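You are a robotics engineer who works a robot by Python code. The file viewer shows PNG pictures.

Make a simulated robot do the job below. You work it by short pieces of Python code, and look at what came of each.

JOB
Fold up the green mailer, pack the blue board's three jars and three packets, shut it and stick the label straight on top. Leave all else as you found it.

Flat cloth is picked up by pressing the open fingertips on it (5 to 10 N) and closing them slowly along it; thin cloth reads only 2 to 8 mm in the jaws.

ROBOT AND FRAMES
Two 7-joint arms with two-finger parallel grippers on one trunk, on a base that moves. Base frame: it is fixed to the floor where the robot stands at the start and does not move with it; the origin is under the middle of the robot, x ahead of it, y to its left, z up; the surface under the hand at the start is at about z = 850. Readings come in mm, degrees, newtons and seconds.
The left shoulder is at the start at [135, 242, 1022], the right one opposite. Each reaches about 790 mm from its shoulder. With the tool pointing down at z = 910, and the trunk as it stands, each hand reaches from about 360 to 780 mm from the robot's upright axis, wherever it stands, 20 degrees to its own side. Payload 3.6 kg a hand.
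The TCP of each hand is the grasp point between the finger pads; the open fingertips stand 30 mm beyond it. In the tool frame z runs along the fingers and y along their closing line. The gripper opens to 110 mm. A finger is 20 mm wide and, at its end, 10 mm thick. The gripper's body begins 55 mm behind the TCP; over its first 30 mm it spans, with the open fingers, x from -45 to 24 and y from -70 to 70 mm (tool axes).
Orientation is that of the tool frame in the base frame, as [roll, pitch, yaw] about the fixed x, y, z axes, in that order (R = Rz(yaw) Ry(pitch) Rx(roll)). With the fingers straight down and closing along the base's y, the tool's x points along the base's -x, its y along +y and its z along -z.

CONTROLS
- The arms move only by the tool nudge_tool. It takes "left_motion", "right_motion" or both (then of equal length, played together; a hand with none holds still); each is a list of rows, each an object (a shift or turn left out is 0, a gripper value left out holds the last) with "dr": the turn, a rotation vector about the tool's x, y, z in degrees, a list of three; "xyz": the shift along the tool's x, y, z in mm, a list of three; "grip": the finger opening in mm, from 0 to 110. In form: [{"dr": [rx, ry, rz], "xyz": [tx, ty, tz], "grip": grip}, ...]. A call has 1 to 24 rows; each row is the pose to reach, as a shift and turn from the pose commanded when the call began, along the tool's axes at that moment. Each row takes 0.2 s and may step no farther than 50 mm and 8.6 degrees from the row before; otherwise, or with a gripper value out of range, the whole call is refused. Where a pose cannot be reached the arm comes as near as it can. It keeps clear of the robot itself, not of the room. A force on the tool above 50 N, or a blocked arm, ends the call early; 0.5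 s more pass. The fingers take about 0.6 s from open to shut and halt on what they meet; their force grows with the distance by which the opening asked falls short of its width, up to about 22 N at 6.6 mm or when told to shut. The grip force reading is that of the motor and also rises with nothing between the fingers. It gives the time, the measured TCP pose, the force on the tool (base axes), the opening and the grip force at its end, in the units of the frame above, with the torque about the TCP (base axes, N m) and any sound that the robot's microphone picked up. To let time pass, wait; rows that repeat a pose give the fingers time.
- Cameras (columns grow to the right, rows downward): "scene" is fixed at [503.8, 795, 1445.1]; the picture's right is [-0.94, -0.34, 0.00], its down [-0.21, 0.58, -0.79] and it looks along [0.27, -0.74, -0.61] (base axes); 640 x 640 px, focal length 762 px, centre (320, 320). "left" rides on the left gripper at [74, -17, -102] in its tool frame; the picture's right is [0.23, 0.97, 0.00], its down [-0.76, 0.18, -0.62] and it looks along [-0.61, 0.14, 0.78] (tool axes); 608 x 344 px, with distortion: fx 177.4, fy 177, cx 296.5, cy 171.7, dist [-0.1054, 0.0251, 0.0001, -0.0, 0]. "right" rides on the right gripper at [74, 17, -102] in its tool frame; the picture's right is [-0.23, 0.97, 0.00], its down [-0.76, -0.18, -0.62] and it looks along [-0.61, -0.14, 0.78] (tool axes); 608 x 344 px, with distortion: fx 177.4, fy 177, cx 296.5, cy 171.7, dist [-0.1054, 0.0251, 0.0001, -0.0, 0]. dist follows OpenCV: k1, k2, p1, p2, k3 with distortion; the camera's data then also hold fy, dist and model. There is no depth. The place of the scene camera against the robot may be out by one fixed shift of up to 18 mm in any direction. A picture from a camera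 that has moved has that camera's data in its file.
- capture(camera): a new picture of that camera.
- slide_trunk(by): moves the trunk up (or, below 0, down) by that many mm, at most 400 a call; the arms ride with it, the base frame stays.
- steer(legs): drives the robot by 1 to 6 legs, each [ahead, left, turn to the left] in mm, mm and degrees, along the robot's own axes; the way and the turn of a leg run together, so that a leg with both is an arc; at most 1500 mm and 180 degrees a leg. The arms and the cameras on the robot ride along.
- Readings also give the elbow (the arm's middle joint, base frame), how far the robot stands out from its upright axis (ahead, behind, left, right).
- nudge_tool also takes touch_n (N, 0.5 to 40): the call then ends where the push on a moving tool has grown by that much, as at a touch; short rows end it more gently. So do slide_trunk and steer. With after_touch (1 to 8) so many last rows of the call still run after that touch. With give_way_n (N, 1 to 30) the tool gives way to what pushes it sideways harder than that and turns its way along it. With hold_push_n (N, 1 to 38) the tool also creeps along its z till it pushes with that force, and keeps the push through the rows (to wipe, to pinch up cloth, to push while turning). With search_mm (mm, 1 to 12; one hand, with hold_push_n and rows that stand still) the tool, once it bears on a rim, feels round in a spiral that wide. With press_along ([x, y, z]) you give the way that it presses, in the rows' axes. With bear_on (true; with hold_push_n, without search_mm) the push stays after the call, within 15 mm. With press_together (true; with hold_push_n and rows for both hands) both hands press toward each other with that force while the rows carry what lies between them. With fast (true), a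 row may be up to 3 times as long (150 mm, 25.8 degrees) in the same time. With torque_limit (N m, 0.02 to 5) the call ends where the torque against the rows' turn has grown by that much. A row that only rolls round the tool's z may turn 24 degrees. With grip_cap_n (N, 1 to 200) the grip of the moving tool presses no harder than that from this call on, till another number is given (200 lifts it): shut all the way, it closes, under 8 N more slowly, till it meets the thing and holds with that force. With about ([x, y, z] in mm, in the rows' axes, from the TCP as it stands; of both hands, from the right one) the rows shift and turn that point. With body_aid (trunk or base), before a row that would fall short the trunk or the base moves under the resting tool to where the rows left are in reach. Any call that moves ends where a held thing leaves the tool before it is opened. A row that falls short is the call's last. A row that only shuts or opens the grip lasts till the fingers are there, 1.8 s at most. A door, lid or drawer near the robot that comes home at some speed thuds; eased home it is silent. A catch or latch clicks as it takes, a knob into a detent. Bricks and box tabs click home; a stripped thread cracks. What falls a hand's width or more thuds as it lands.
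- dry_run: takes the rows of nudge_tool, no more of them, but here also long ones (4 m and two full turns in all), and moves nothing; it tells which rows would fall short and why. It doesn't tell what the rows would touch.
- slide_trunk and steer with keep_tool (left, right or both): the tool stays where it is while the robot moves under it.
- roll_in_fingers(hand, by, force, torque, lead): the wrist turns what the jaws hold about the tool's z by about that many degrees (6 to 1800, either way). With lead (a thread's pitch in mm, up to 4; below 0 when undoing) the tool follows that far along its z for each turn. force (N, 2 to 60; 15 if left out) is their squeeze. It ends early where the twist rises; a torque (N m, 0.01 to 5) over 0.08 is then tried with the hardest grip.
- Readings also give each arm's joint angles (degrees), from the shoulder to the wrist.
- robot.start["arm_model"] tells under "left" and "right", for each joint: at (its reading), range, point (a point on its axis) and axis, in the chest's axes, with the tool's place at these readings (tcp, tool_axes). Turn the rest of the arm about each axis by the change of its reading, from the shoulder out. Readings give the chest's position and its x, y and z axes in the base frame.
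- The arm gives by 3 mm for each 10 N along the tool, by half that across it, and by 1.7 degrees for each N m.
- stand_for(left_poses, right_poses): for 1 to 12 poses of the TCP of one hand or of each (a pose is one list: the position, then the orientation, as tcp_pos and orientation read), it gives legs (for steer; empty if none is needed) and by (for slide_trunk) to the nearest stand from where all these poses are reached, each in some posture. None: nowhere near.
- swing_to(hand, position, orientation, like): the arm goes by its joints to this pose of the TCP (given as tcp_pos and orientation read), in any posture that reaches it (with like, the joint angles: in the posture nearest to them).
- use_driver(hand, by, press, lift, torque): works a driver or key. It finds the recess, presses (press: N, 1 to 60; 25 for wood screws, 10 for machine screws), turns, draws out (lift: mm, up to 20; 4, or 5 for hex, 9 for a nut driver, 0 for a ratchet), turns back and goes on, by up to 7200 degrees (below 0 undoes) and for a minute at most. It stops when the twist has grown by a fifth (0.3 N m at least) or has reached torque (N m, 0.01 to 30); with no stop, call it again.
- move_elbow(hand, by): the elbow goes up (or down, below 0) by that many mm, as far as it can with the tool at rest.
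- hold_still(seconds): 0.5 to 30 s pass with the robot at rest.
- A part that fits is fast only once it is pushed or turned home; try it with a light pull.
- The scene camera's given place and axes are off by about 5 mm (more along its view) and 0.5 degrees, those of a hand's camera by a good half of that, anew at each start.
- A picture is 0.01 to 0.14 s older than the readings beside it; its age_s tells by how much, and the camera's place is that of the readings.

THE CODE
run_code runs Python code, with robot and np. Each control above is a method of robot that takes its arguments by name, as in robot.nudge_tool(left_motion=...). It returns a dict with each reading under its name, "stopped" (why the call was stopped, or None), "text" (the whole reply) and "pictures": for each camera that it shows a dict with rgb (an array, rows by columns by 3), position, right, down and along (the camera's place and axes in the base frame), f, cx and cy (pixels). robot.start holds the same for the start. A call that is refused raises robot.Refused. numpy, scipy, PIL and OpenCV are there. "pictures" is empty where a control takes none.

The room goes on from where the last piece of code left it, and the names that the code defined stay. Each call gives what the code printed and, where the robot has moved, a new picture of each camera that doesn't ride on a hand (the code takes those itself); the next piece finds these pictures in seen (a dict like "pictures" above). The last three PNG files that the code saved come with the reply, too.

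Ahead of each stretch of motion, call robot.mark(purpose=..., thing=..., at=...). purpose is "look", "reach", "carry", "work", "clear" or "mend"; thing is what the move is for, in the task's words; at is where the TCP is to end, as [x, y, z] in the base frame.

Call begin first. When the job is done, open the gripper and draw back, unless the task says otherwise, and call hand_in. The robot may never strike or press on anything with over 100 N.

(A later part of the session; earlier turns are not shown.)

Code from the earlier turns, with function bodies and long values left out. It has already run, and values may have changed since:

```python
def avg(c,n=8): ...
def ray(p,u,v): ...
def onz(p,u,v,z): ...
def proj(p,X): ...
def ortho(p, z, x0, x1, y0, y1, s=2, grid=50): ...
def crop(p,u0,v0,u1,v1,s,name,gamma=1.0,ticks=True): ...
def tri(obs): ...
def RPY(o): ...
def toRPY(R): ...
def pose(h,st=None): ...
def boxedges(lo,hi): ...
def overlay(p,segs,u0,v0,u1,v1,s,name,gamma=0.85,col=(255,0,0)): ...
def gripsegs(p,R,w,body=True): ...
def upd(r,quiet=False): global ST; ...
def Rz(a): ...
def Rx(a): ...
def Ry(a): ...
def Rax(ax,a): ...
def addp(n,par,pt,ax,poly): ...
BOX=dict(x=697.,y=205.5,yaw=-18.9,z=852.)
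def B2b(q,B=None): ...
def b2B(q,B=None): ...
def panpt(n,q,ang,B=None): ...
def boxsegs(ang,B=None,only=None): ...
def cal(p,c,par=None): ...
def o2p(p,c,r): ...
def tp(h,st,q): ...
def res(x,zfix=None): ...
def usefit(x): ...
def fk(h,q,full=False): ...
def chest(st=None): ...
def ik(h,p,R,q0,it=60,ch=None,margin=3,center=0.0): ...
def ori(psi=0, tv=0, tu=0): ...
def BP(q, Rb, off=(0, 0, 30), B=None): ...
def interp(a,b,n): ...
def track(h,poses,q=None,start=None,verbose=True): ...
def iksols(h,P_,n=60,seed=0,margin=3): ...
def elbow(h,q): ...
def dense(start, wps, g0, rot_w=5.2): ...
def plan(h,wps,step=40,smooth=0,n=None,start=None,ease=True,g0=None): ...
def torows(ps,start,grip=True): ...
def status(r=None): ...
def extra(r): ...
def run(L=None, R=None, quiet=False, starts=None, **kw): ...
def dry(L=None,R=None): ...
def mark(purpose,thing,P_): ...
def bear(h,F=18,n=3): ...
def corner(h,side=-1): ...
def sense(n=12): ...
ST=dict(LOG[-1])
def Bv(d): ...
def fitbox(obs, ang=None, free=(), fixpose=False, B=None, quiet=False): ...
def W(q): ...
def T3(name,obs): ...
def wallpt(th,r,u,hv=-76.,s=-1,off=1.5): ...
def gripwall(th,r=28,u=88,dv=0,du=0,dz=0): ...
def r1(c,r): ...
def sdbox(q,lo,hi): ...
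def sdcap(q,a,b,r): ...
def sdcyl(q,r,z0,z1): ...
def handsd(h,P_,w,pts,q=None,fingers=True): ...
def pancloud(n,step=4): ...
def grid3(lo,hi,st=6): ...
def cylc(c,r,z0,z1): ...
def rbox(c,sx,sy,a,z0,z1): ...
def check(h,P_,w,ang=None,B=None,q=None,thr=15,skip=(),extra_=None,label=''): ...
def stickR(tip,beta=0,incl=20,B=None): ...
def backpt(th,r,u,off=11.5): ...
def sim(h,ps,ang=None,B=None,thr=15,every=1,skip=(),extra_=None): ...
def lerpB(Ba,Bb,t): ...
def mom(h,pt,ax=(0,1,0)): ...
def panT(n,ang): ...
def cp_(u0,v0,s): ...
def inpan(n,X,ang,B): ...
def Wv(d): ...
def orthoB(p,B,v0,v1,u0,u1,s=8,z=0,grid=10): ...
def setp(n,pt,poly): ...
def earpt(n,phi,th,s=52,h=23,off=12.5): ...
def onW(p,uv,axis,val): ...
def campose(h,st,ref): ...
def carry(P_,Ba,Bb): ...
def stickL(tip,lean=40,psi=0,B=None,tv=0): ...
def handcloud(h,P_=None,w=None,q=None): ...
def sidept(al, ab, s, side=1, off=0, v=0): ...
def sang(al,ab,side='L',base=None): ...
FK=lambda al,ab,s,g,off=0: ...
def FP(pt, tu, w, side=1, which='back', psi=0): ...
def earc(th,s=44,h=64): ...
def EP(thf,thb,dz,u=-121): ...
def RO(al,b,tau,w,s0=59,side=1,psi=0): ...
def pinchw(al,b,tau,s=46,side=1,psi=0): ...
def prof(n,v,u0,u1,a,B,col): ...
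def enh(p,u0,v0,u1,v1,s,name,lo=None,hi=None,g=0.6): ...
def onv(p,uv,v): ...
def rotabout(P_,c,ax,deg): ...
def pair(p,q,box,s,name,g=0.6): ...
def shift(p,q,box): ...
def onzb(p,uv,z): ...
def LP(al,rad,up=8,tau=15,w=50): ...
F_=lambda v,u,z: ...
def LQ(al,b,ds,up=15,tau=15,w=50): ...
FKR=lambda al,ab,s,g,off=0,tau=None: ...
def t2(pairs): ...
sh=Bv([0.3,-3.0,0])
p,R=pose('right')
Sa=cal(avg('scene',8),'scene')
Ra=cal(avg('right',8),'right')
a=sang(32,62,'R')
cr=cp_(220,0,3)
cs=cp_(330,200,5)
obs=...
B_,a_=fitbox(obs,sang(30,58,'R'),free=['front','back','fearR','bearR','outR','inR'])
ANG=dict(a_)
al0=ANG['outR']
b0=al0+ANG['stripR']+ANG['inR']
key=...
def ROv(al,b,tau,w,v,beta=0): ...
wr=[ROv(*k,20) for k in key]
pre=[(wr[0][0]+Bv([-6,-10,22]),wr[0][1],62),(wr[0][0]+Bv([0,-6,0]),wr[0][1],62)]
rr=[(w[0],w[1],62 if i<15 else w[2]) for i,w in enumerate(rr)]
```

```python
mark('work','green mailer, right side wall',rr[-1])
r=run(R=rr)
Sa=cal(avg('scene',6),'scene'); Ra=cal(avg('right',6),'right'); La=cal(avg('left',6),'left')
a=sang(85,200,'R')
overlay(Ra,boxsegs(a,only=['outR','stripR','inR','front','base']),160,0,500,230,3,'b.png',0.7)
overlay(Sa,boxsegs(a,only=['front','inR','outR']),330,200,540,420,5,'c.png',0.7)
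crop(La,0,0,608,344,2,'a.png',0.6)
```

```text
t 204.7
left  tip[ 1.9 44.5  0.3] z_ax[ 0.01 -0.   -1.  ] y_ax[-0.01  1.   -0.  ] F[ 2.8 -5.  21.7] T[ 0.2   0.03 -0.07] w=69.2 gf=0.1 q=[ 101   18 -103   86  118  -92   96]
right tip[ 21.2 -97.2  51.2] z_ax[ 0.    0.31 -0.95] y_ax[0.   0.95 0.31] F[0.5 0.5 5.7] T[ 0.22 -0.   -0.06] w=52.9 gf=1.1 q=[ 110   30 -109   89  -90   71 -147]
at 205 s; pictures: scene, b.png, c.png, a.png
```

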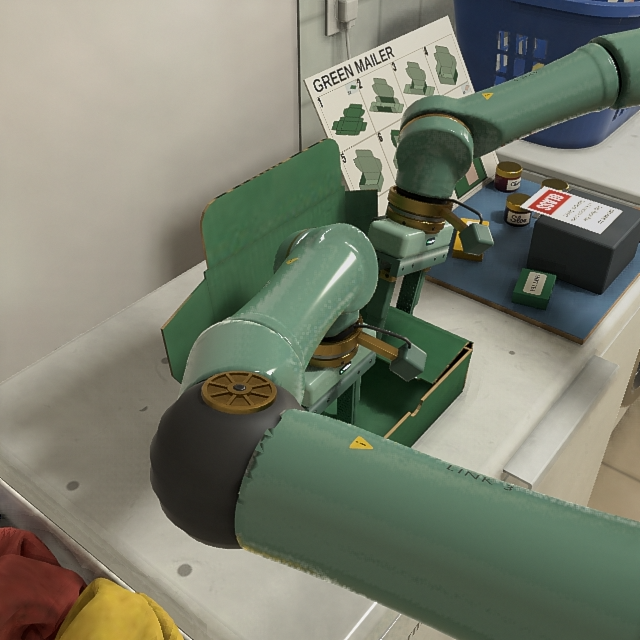

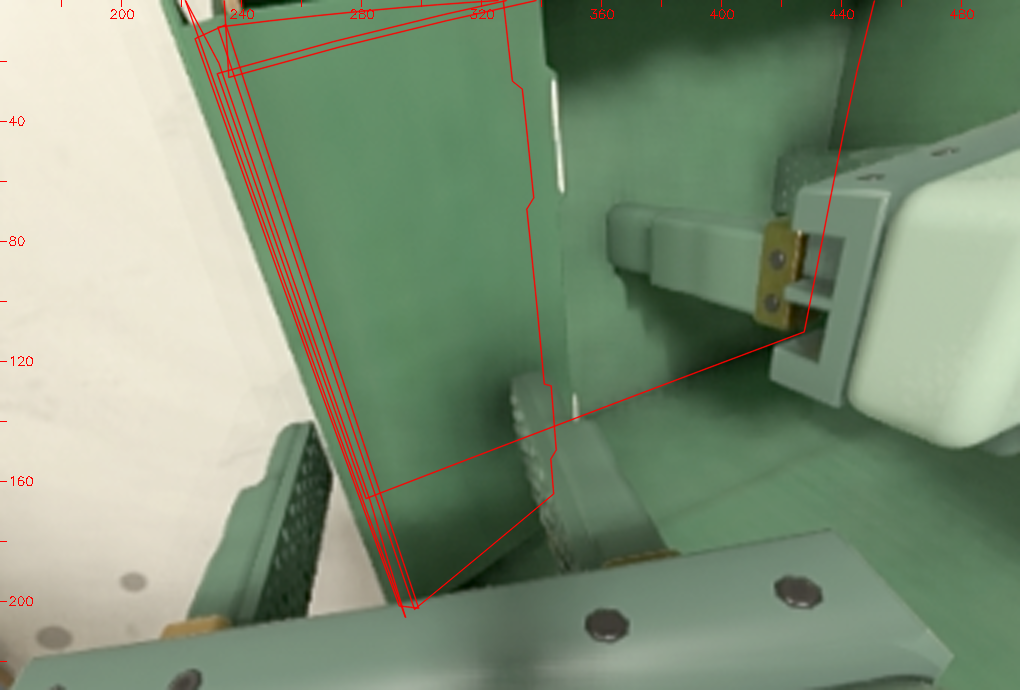

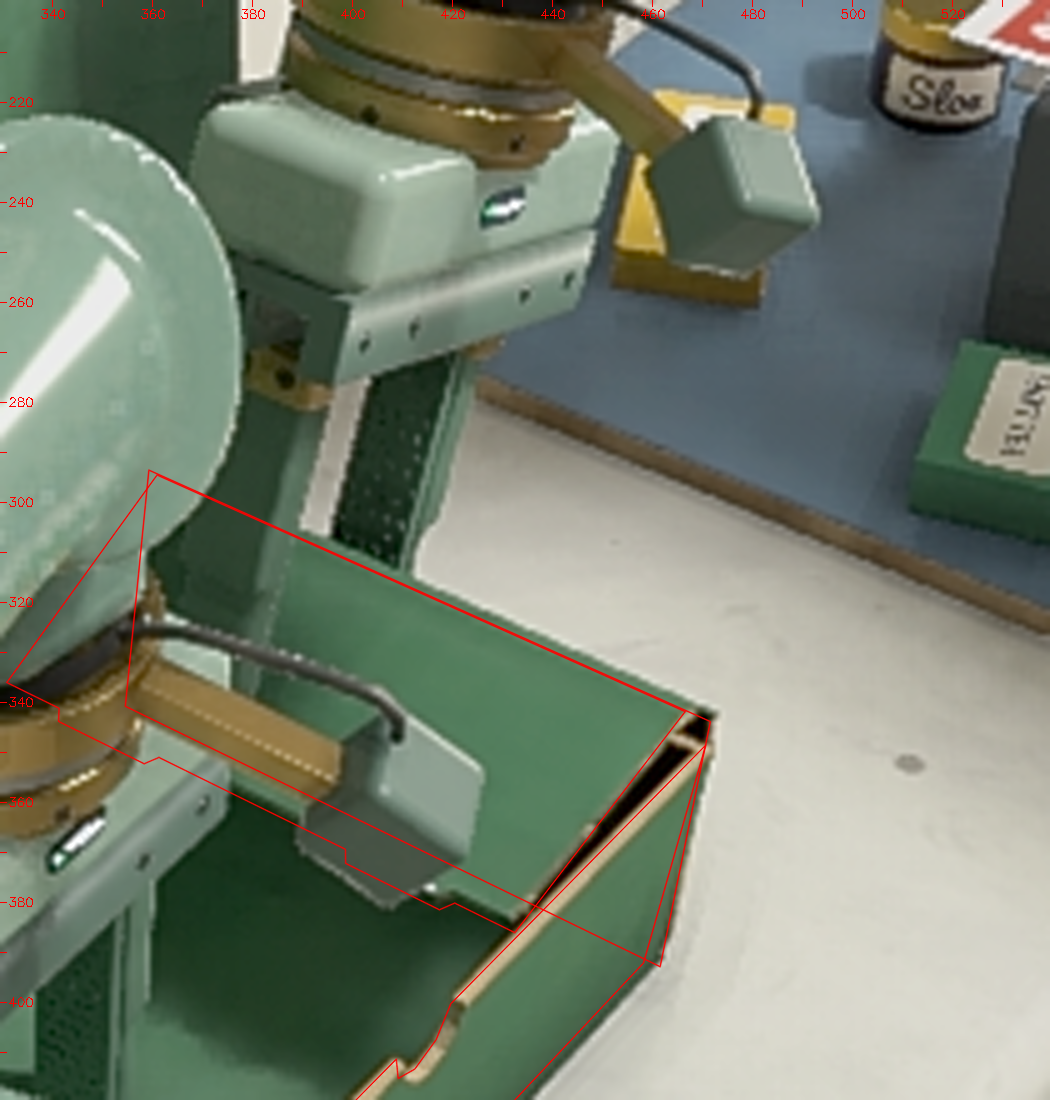

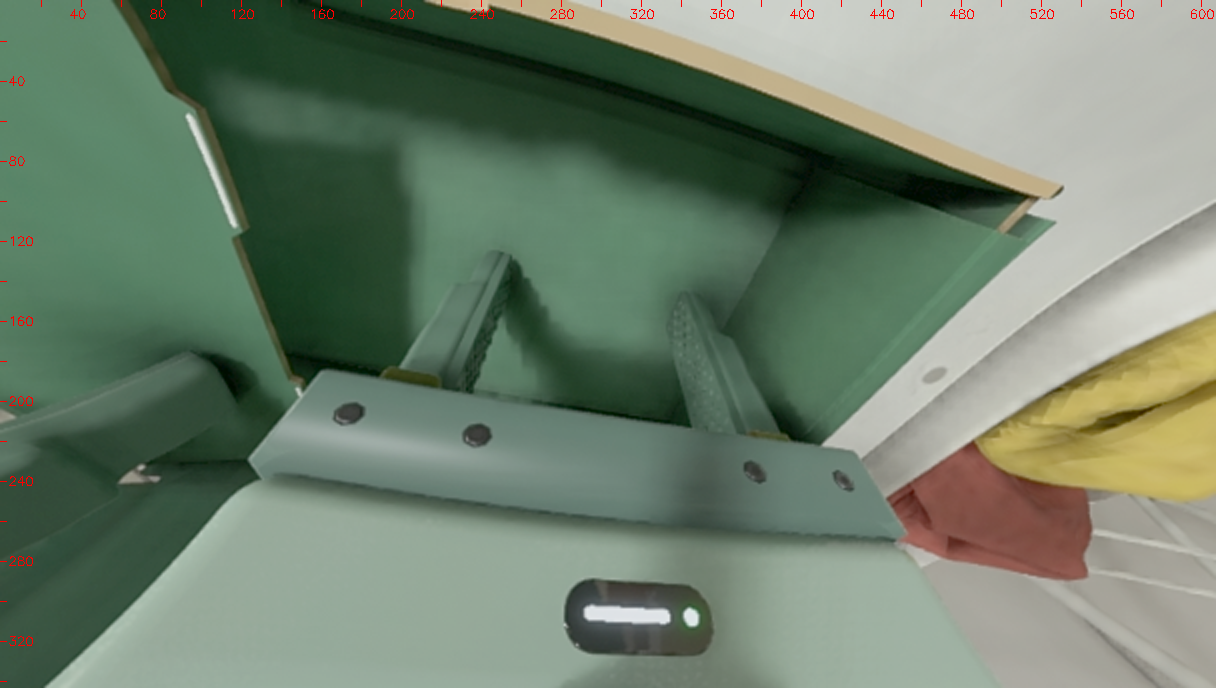

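```python
def PW(al,b,tau,beta,s=46,v=11):
    Rb=ori(0,-beta,-tau); pi_=sidept(al,b,s,-1,1.2,v); a_=np.radians(al)
    n=np.array([0,-np.sin(a_),-np.cos(a_)]); y=Rb[:,1]
    if tau>=0: w=(1.2-(pi_-[0,-115.7,-1.4])@n)/(-y@n)
    else:
        top=np.array([v,-115.7,-1.4])+69*np.array([0,-np.cos(a_),np.sin(a_)])+1.2*n; w=(pi_-top)@y
    return (*BP(pi_,Rb,off=(10,w/2,30)),w)
key=[(86.5,206,16,4),(88,216,13,10),(89,227,10,16),(89.5,238,6,22),(90,248,2,28),(90,257,-2,33),(90,265,-5.5,36.5),(90,270,-8,38)]
wr=[PW(*k) for k in key]
gs=[52]+[w[2] for w in wr[:-1]]+[11,11,11,11]
wr=wr+[wr[-1]]*4
rr=[(w[0],w[1],g) for w,g in zip(wr,gs)]
for w,x in zip(rr,wr): print(b2B(w[0]+30*w[1][:,2]).round(1),round(w[2],1),round(x[2],1),'edge',b2B(w[0]+w[1]@[24,0,-57]).round(0))
af=dict(ANG,outR=90,stripR=65,inR=115)
sim('right',rr[:8]+[(rr[-1][0]-[0,0,14],rr[-1][1],16)],af,thr=16,skip=('inR','outR','fearR','bearR'),extra_={'L':handcloud('left')})
r=dry(R=rr)
```

```text
[ 21.  -96.1  46. ] 52 48.7 edge [  -9. -120.  128.]
[ 20.8 -96.6  41.2] 48.7 44.9 edge [ -18. -115.  121.]
[ 20.6 -98.5  36.5] 44.9 39.5 edge [ -26. -112.  112.]
[  20.3 -101.3   33.1] 39.5 32.8 edge [ -35. -109.  104.]
[  19.8 -104.1   30.9] 32.8 26.0 edge [ -42. -106.   96.]
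[  19.4 -107.8   29.6] 26.0 20.8 edge [ -48. -106.   89.]
[  19.  -111.9   28.9] 20.8 17.3 edge [ -52. -107.   84.]
[  18.9 -114.6   28.8] 17.3 15.3 edge [ -54. -107.   82.]
[  18.9 -114.6   28.8] 11 15.3 edge [ -54. -107.   82.]
[  18.9 -114.6   28.8] 11 15.3 edge [ -54. -107.   82.]
[  18.9 -114.6   28.8] 11 15.3 edge [ -54. -107.   82.]
[  18.9 -114.6   28.8] 11 15.3 edge [ -54. -107.   82.]
r0 e=0 stripR/fing:13
r1 e=0 stripR/fing:12
r2 e=0 stripR/fing:11
r3 e=0 stripR/fing:9
r4 e=0 stripR/fing:7 L/body:15
r5 e=0 stripR/fing:4 L/body:12 stripR/brack:16
r6 e=0 stripR/fing:4 L/body:11 stripR/brack:12 stripR/body:15
r7 e=0 stripR/fing:3 stripR/brack:10 L/body:11 stripR/body:13
r8 e=0 stripR/brack:-2 stripR/body:0 stripR/fing:0 base/fing:6 table/fing:10 L/body:11 front/body:14
DRY: every row is in reach
at 205 s; pictures: scene
```

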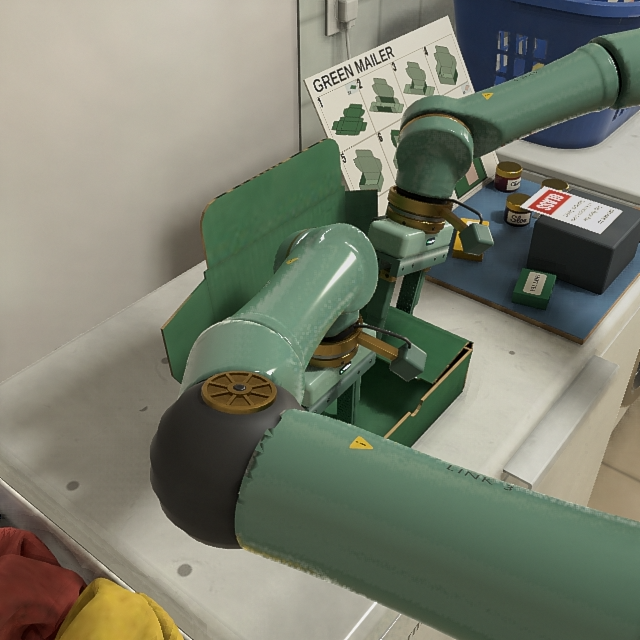

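```python
mark('work','green mailer, right inner wall',rr[-1])
r=run(R=rr)
cap=robot.capture(camera='left'); print(extra(cap))
La=cal(avg('left',8),'left'); enh(La,20,0,170,190,6,'a.png',lo=0,hi=140)
if not r['stopped'] and np.linalg.norm(ST['right_contact_force'])<15 and ST['right_width']<18:
    p,R=pose('right'); rr=[(p+[0,0,-d],R,None) for d in(4,8,12,15,18,20,22,22,22)]
    mark('work','green mailer, right inner wall',p+[0,0,-13])
    r=run(R=rr,touch_n=36)
    cap=robot.capture(camera='left'); print(extra(cap))
La=cal(avg('left',8),'left'); enh(La,20,0,170,190,6,'b.png',lo=0,hi=140)
Ra=cal(avg('right',8),'right'); enh(Ra,230,160,340,225,10,'c.png',lo=0,hi=190)
```

```text
t 207.6
left  tip[ 1.1 45.2  0.3] z_ax[ 0.01 -0.   -1.  ] y_ax[-0.01  1.   -0.  ] F[ 3.3 -4.6 20.6] T[ 0.19  0.04 -0.07] w=69.3 gf=0.2 q=[ 101   18 -103   86  118  -92   96]
right tip[  20.5 -110.    31.8] z_ax[ 0.63 -0.08 -0.78] y_ax[-0.01  0.99 -0.11] F[ 1.9  6.  11.1] T[ 1.13 -0.1   0.27] w=20.6 gf=19.1 q=[ 121   16 -130  116 -150   77  -91]
['taken']
at 208 s; pictures: scene, a.png, b.png, c.png
```

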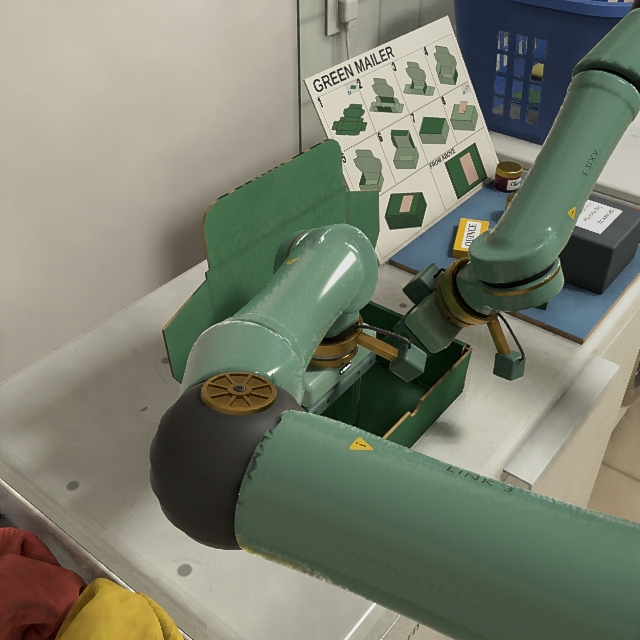

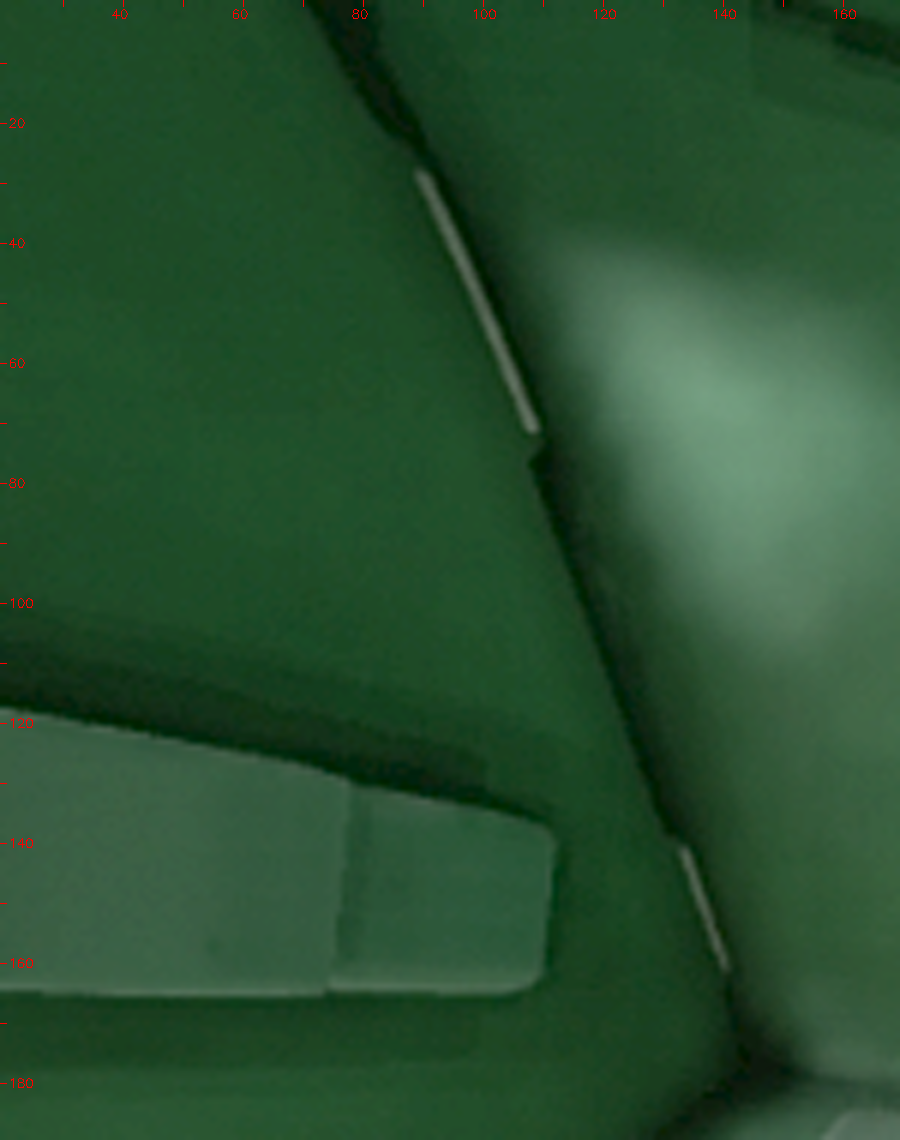

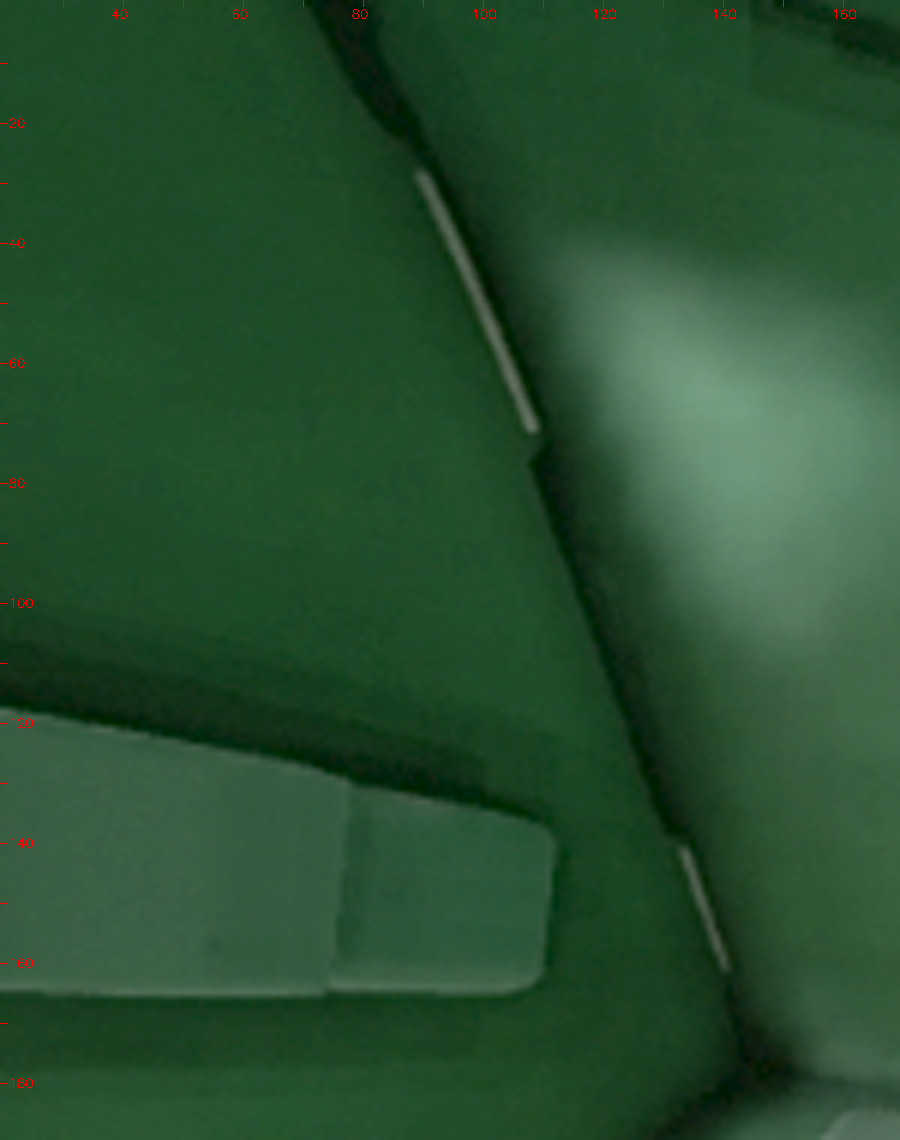

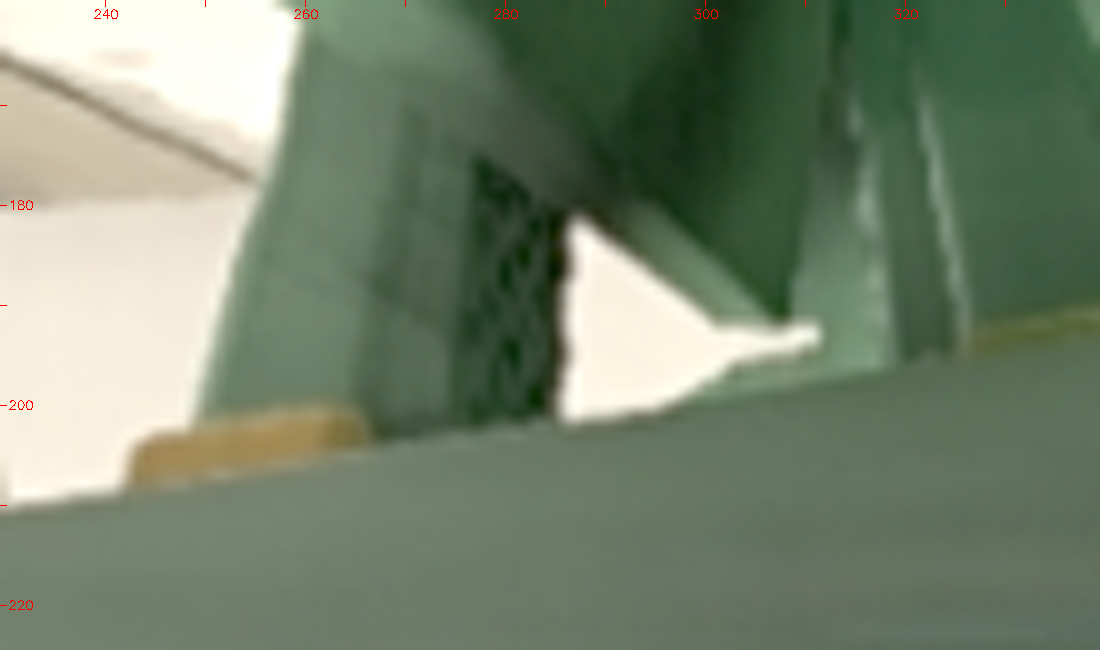

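```python
Sa=cal(avg('scene',8),'scene')
crop(Ra,130,0,470,230,3,'a.png',0.7)
q=enh(La,20,0,170,190,6,'b.png',lo=0,hi=110)
sg=[]
for v0,v1 in((-54,-24),(24,54)):
    sl=[B2b([v,u,0]) for v,u in((v0,-107.2),(v0,-111.8),(v1,-111.8),(v1,-107.2))]; sg+=[(sl[i],sl[(i+1)%4],(0,0,255)) for i in range(4)]
overlay(q,sg+boxsegs(dict(ANG,outR=90,stripR=65,inR=107),only=['inR']),20,0,170,190,6,'b.png',1.0)
crop(Sa,440,325,485,370,20,'c.png',0.6)
for uv in((89.5,28),(108,71.5),(133,141),(140,161)): print(onzb(La,uv,1.2))
print(b2B(Ra['position']))
```

```text
[-51.79 -98.98   1.2 ]
[-28.43 -99.27   1.2 ]
[ 28.84 -99.57   1.2 ]
[ 51.69 -99.89   1.2 ]
[-121.2   -90.04   88.64]
at 208 s; pictures: a.png, b.png, c.png
```

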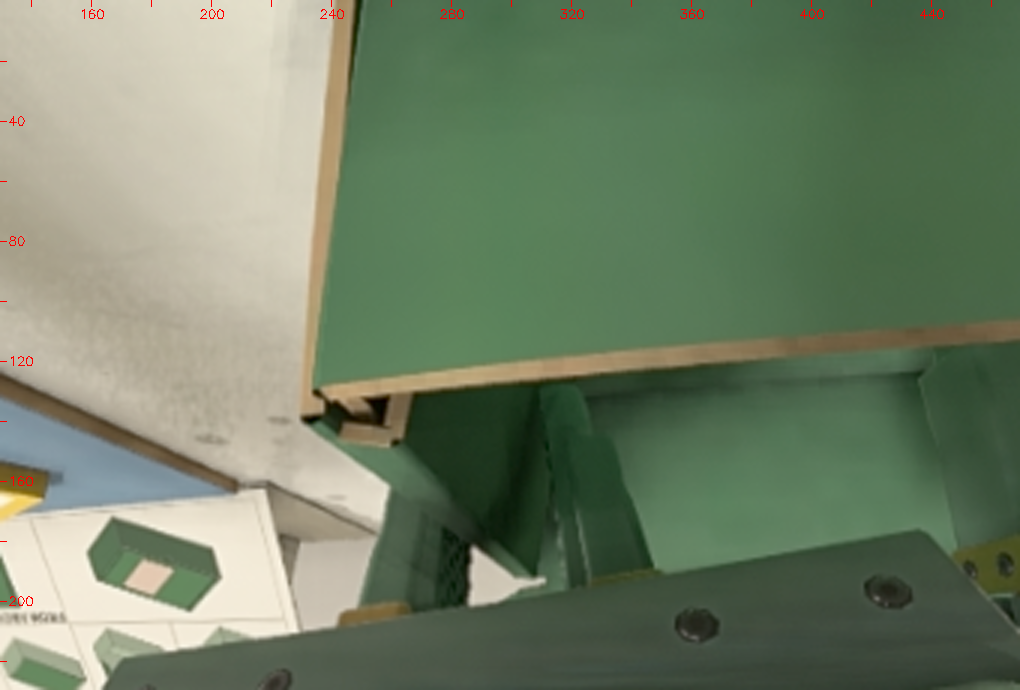

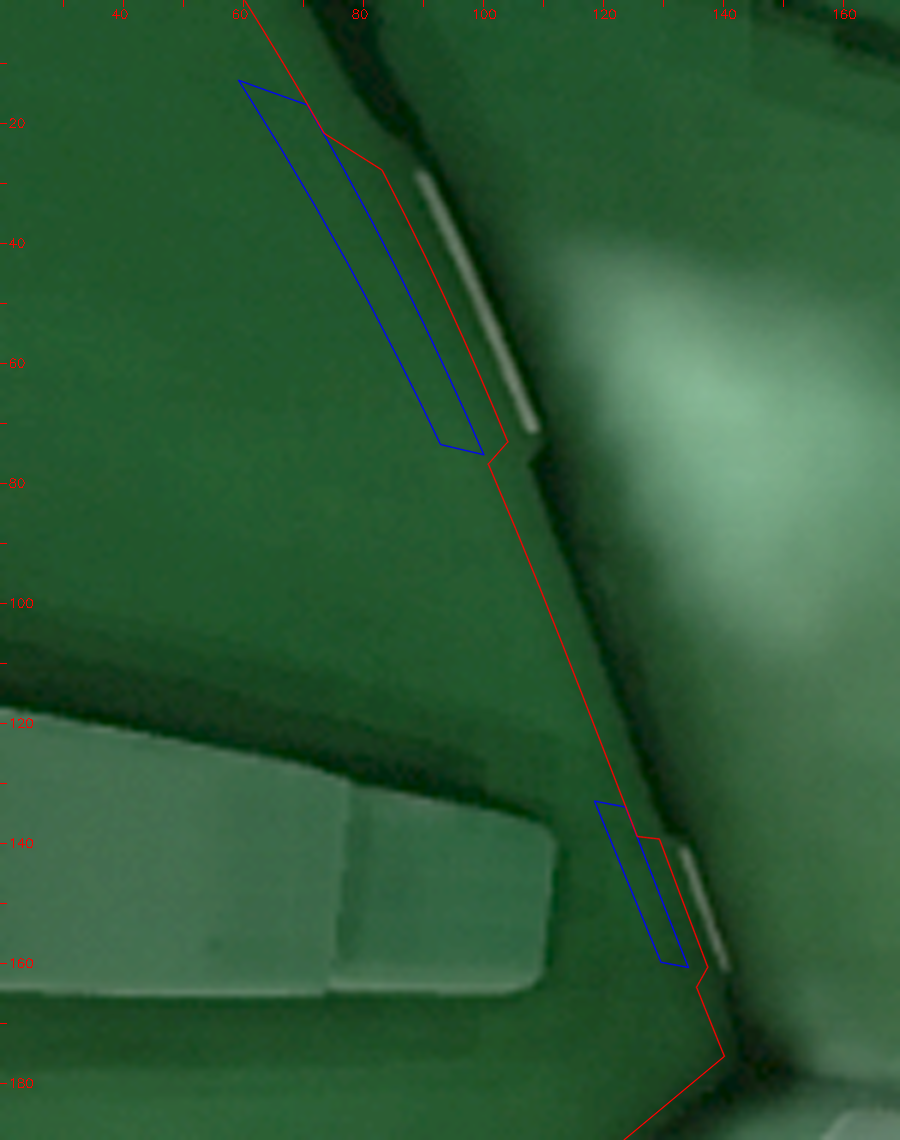

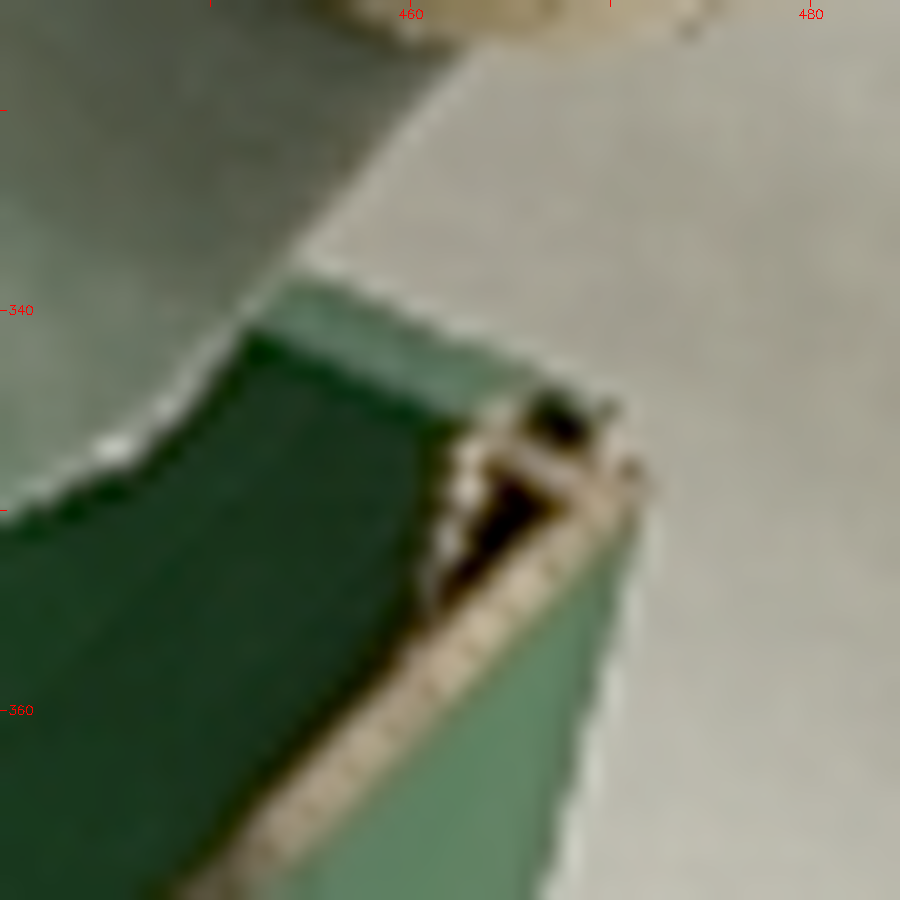

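```python
p,R=pose('right'); U=Bv([0,1,0])
rr=[(p+[0,0,3],R,11),(p+[0,0,6]-U*0.5,R,7),(p+[0,0,8]-U*1,R,7)]+[(p+[0,0,8]-U*1,R,7)]*4
mark('work','green mailer, right inner wall',p+[0,0,4])
r=run(R=rr)
La=cal(avg('left',8),'left'); enh(La,20,0,170,190,6,'b.png',lo=0,hi=110)
Ra=cal(avg('right',8),'right'); enh(Ra,215,105,325,205,9,'c.png',lo=0,hi=190)
```

```text
t 209.2
left  tip[ 1.2 45.4  0.5] z_ax[ 0.01 -0.   -1.  ] y_ax[-0.01  1.   -0.  ] F[-1.2 -2.3 22.2] T[ 0.08  0.08 -0.14] w=69.3 gf=0.1 q=[ 101   18 -103   86  118  -92   96]
right tip[  19.  -114.8   33.5] z_ax[ 0.62 -0.09 -0.78] y_ax[-0.01  0.99 -0.13] F[ 0.3  4.3 -2.9] T[0.83 0.05 0.17] w=12.4 gf=21.9 q=[ 122   16 -130  116 -148   77  -92]
at 209 s; pictures: scene, b.png, c.png
```

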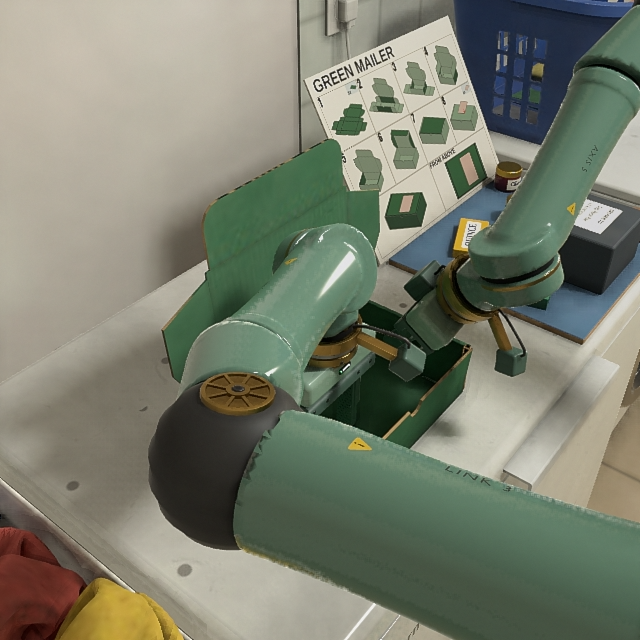

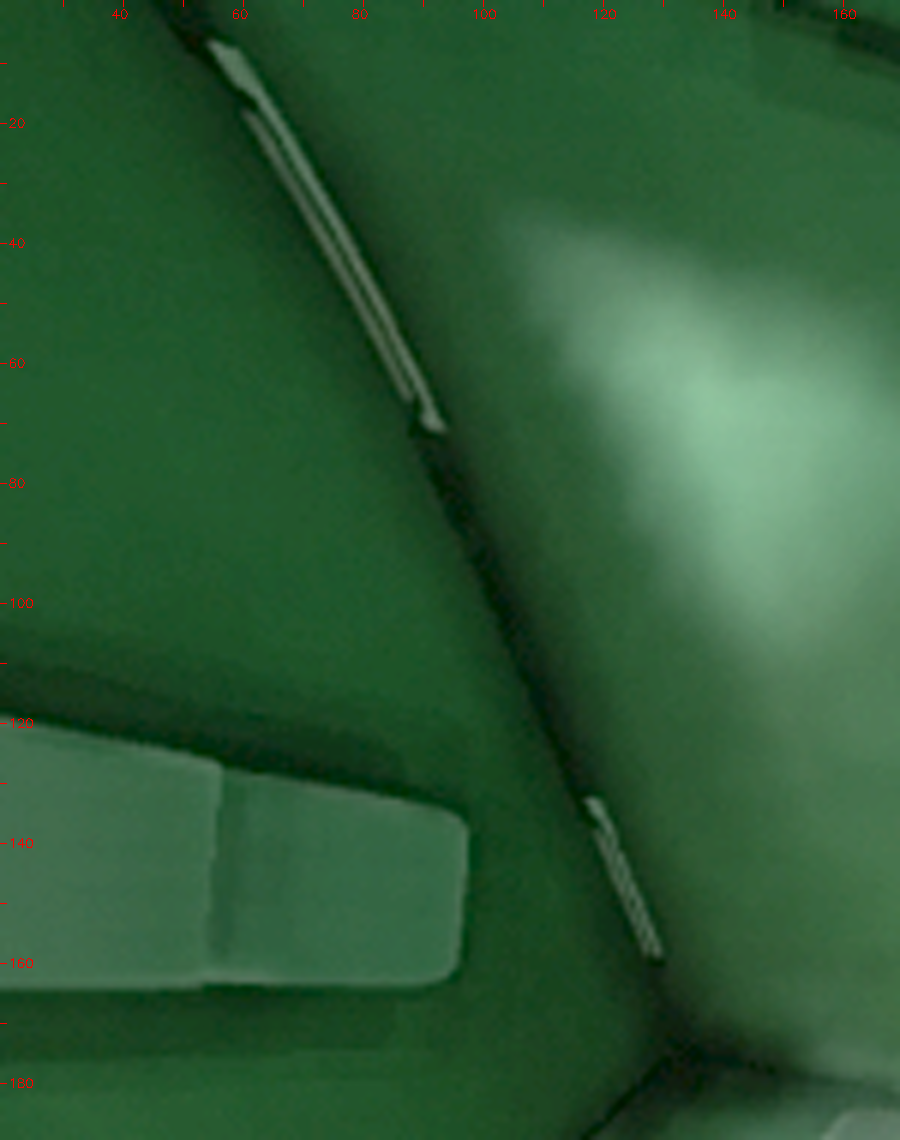

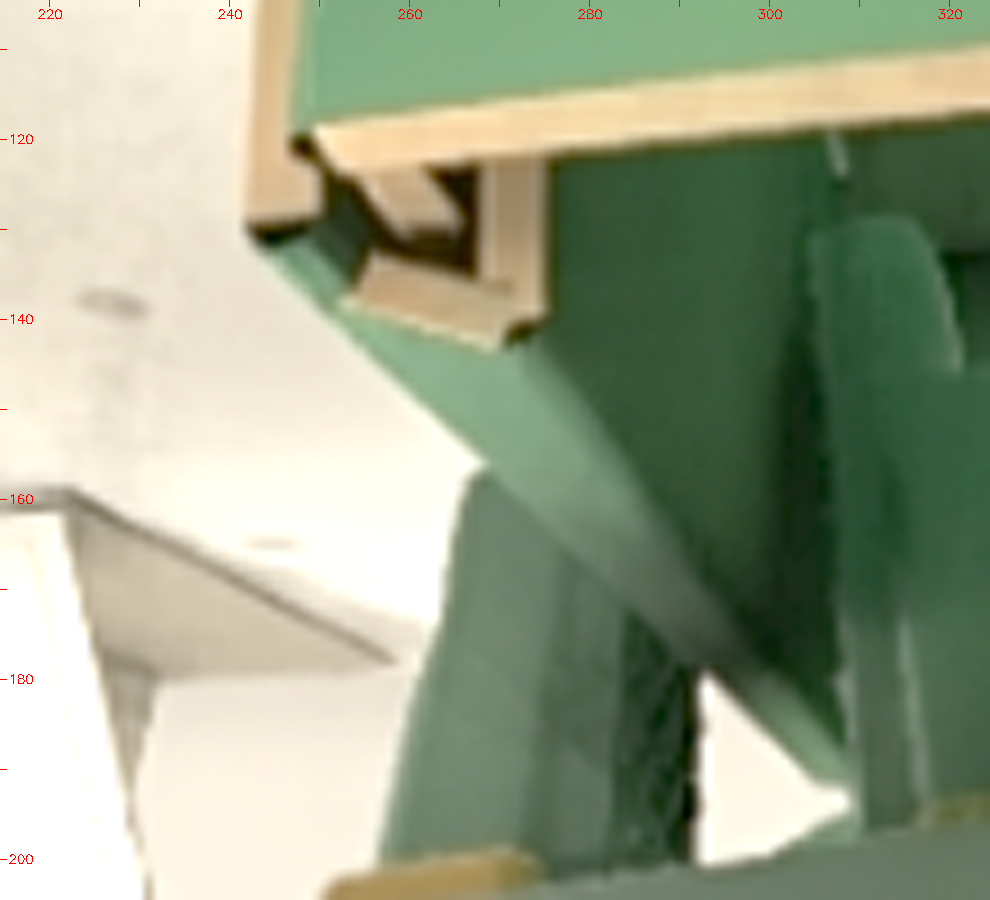

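```python
p,R=pose('right'); rr=[(p+[0,0,-d]-U*0.05*d,R,None) for d in(4,8,12,16,19,22,24,26,27.5,27.5,27.5)]
mark('work','green mailer, right inner wall',p+[0,0,-17])
r=run(R=rr,touch_n=42,grip_cap_n=14)
cap=robot.capture(camera='left'); print(cap['text'])
La=cal(avg('left',8),'left'); enh(La,20,0,170,190,6,'b.png',lo=0,hi=110)
Ra=cal(avg('right',8),'right'); enh(Ra,215,145,325,235,9,'c.png',lo=0,hi=190)
```

```text
Traceback (most recent call last):
  File "code139", line 3, in <module>
    r=run(R=rr,touch_n=42,grip_cap_n=14)
  File "code13", line 58, in run
    r=upd(robot.nudge_tool(**a,**kw))
          ~~~~~~~~~~~~~~~~^^^^^^^^^^
Refused: 42 is not a number from 0.5 to 40
at 209 s; pictures: none, as the robot has not moved
```

```python
r=run(R=rr,touch_n=40,grip_cap_n=14)
cap=robot.capture(camera='left'); print(cap['text'])
La=cal(avg('left',8),'left'); enh(La,20,0,170,190,6,'b.png',lo=0,hi=110)
Ra=cal(avg('right',8),'right'); enh(Ra,215,145,325,235,9,'c.png',lo=0,hi=190)
```

```text
>> None ['heard: click, click']
t 211.6
left  tip[ 1.  45.3  0.3] z_ax[ 0.01 -0.   -1.  ] y_ax[-0.01  1.   -0.  ] F[ 2.5 -2.1 22.9] T[ 0.2   0.03 -0.15] w=69.3 gf=0.0 q=[ 101   18 -103   86  118  -92   96]
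right tip[  18.  -115.2   16.4] z_ax[ 0.62 -0.09 -0.78] y_ax[-0.01  0.99 -0.13] F[ 0.2  0.2 21. ] T[0.79 0.27 0.26] w=14.7 gf=12.9 q=[ 120   16 -131  115 -151   77  -90]
taken
at 212 s; pictures: scene, b.png, c.png
```

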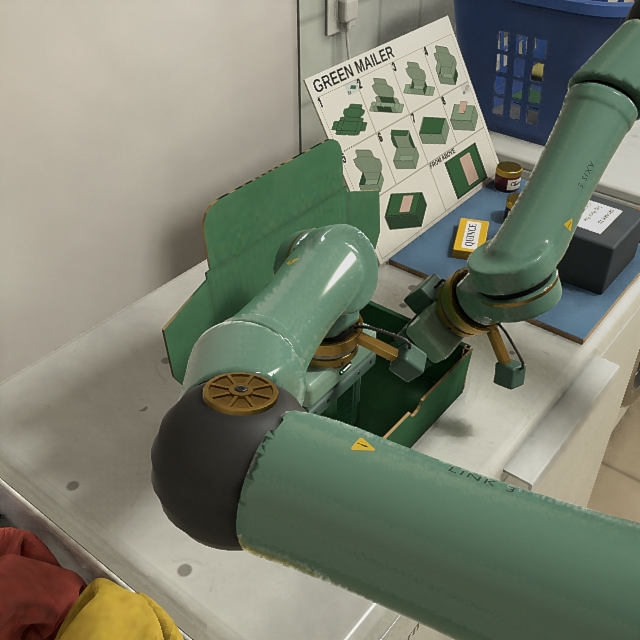

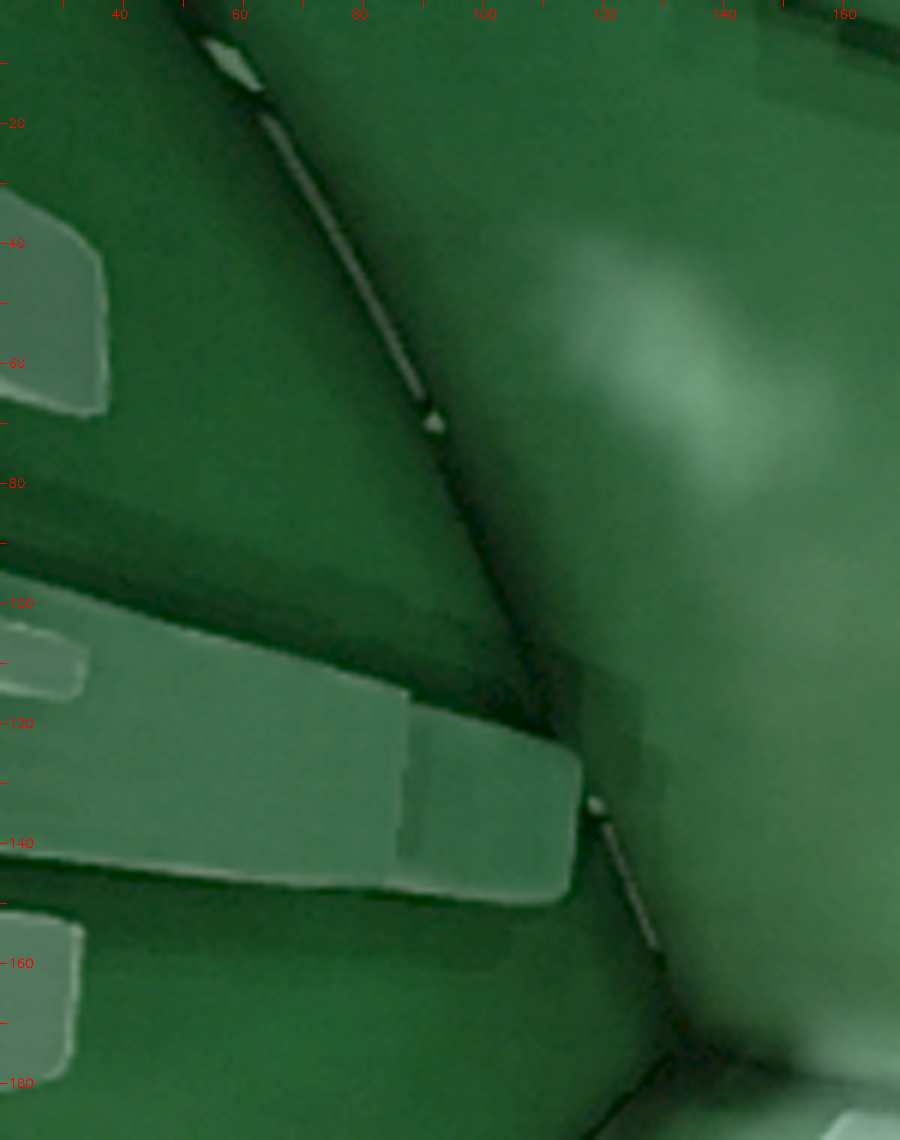

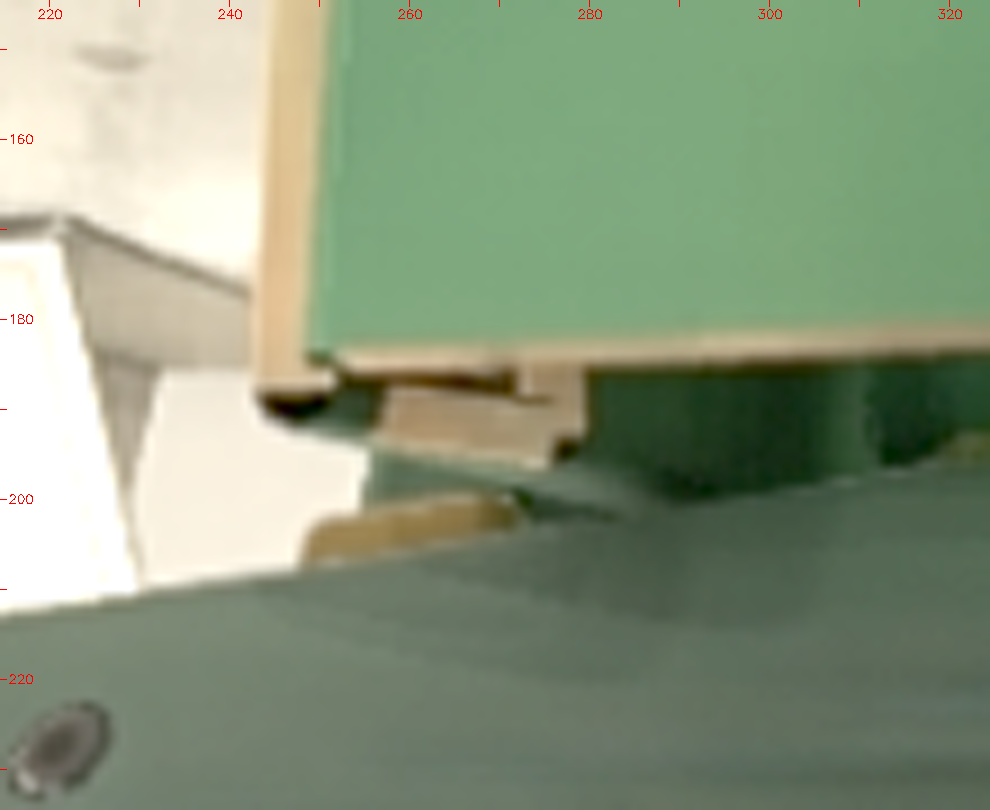

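```python
p,R=pose('right'); rr=[(p+[0,0,-d],R,None) for d in(2.5,5,7,8,8,8)]
mark('work','green mailer, right inner wall',p+[0,0,-1.5])
r=run(R=rr,touch_n=20)
La=cal(avg('left',8),'left'); enh(La,20,0,170,190,6,'b.png',lo=0,hi=110)
Ra=cal(avg('right',8),'right'); enh(Ra,215,145,325,235,9,'c.png',lo=0,hi=190)
Sa=cal(avg('scene',8),'scene')
```

```text
t 213.0
left  tip[ 1.1 45.4  0.3] z_ax[ 0.01 -0.   -1.  ] y_ax[-0.01  1.   -0.  ] F[ 4.3 -2.7 21.1] T[ 0.24 -0.   -0.17] w=69.3 gf=0.0 q=[ 101   18 -103   86  118  -92   96]
right tip[  16.6 -116.1   12.9] z_ax[ 0.6  -0.09 -0.79] y_ax[-0.01  0.99 -0.12] F[-1.4 -0.2 35.8] T[0.81 1.11 0.14] w=14.9 gf=13.9 q=[ 119   16 -131  114 -149   76  -91]
at 213 s; pictures: scene, b.png, c.png
```

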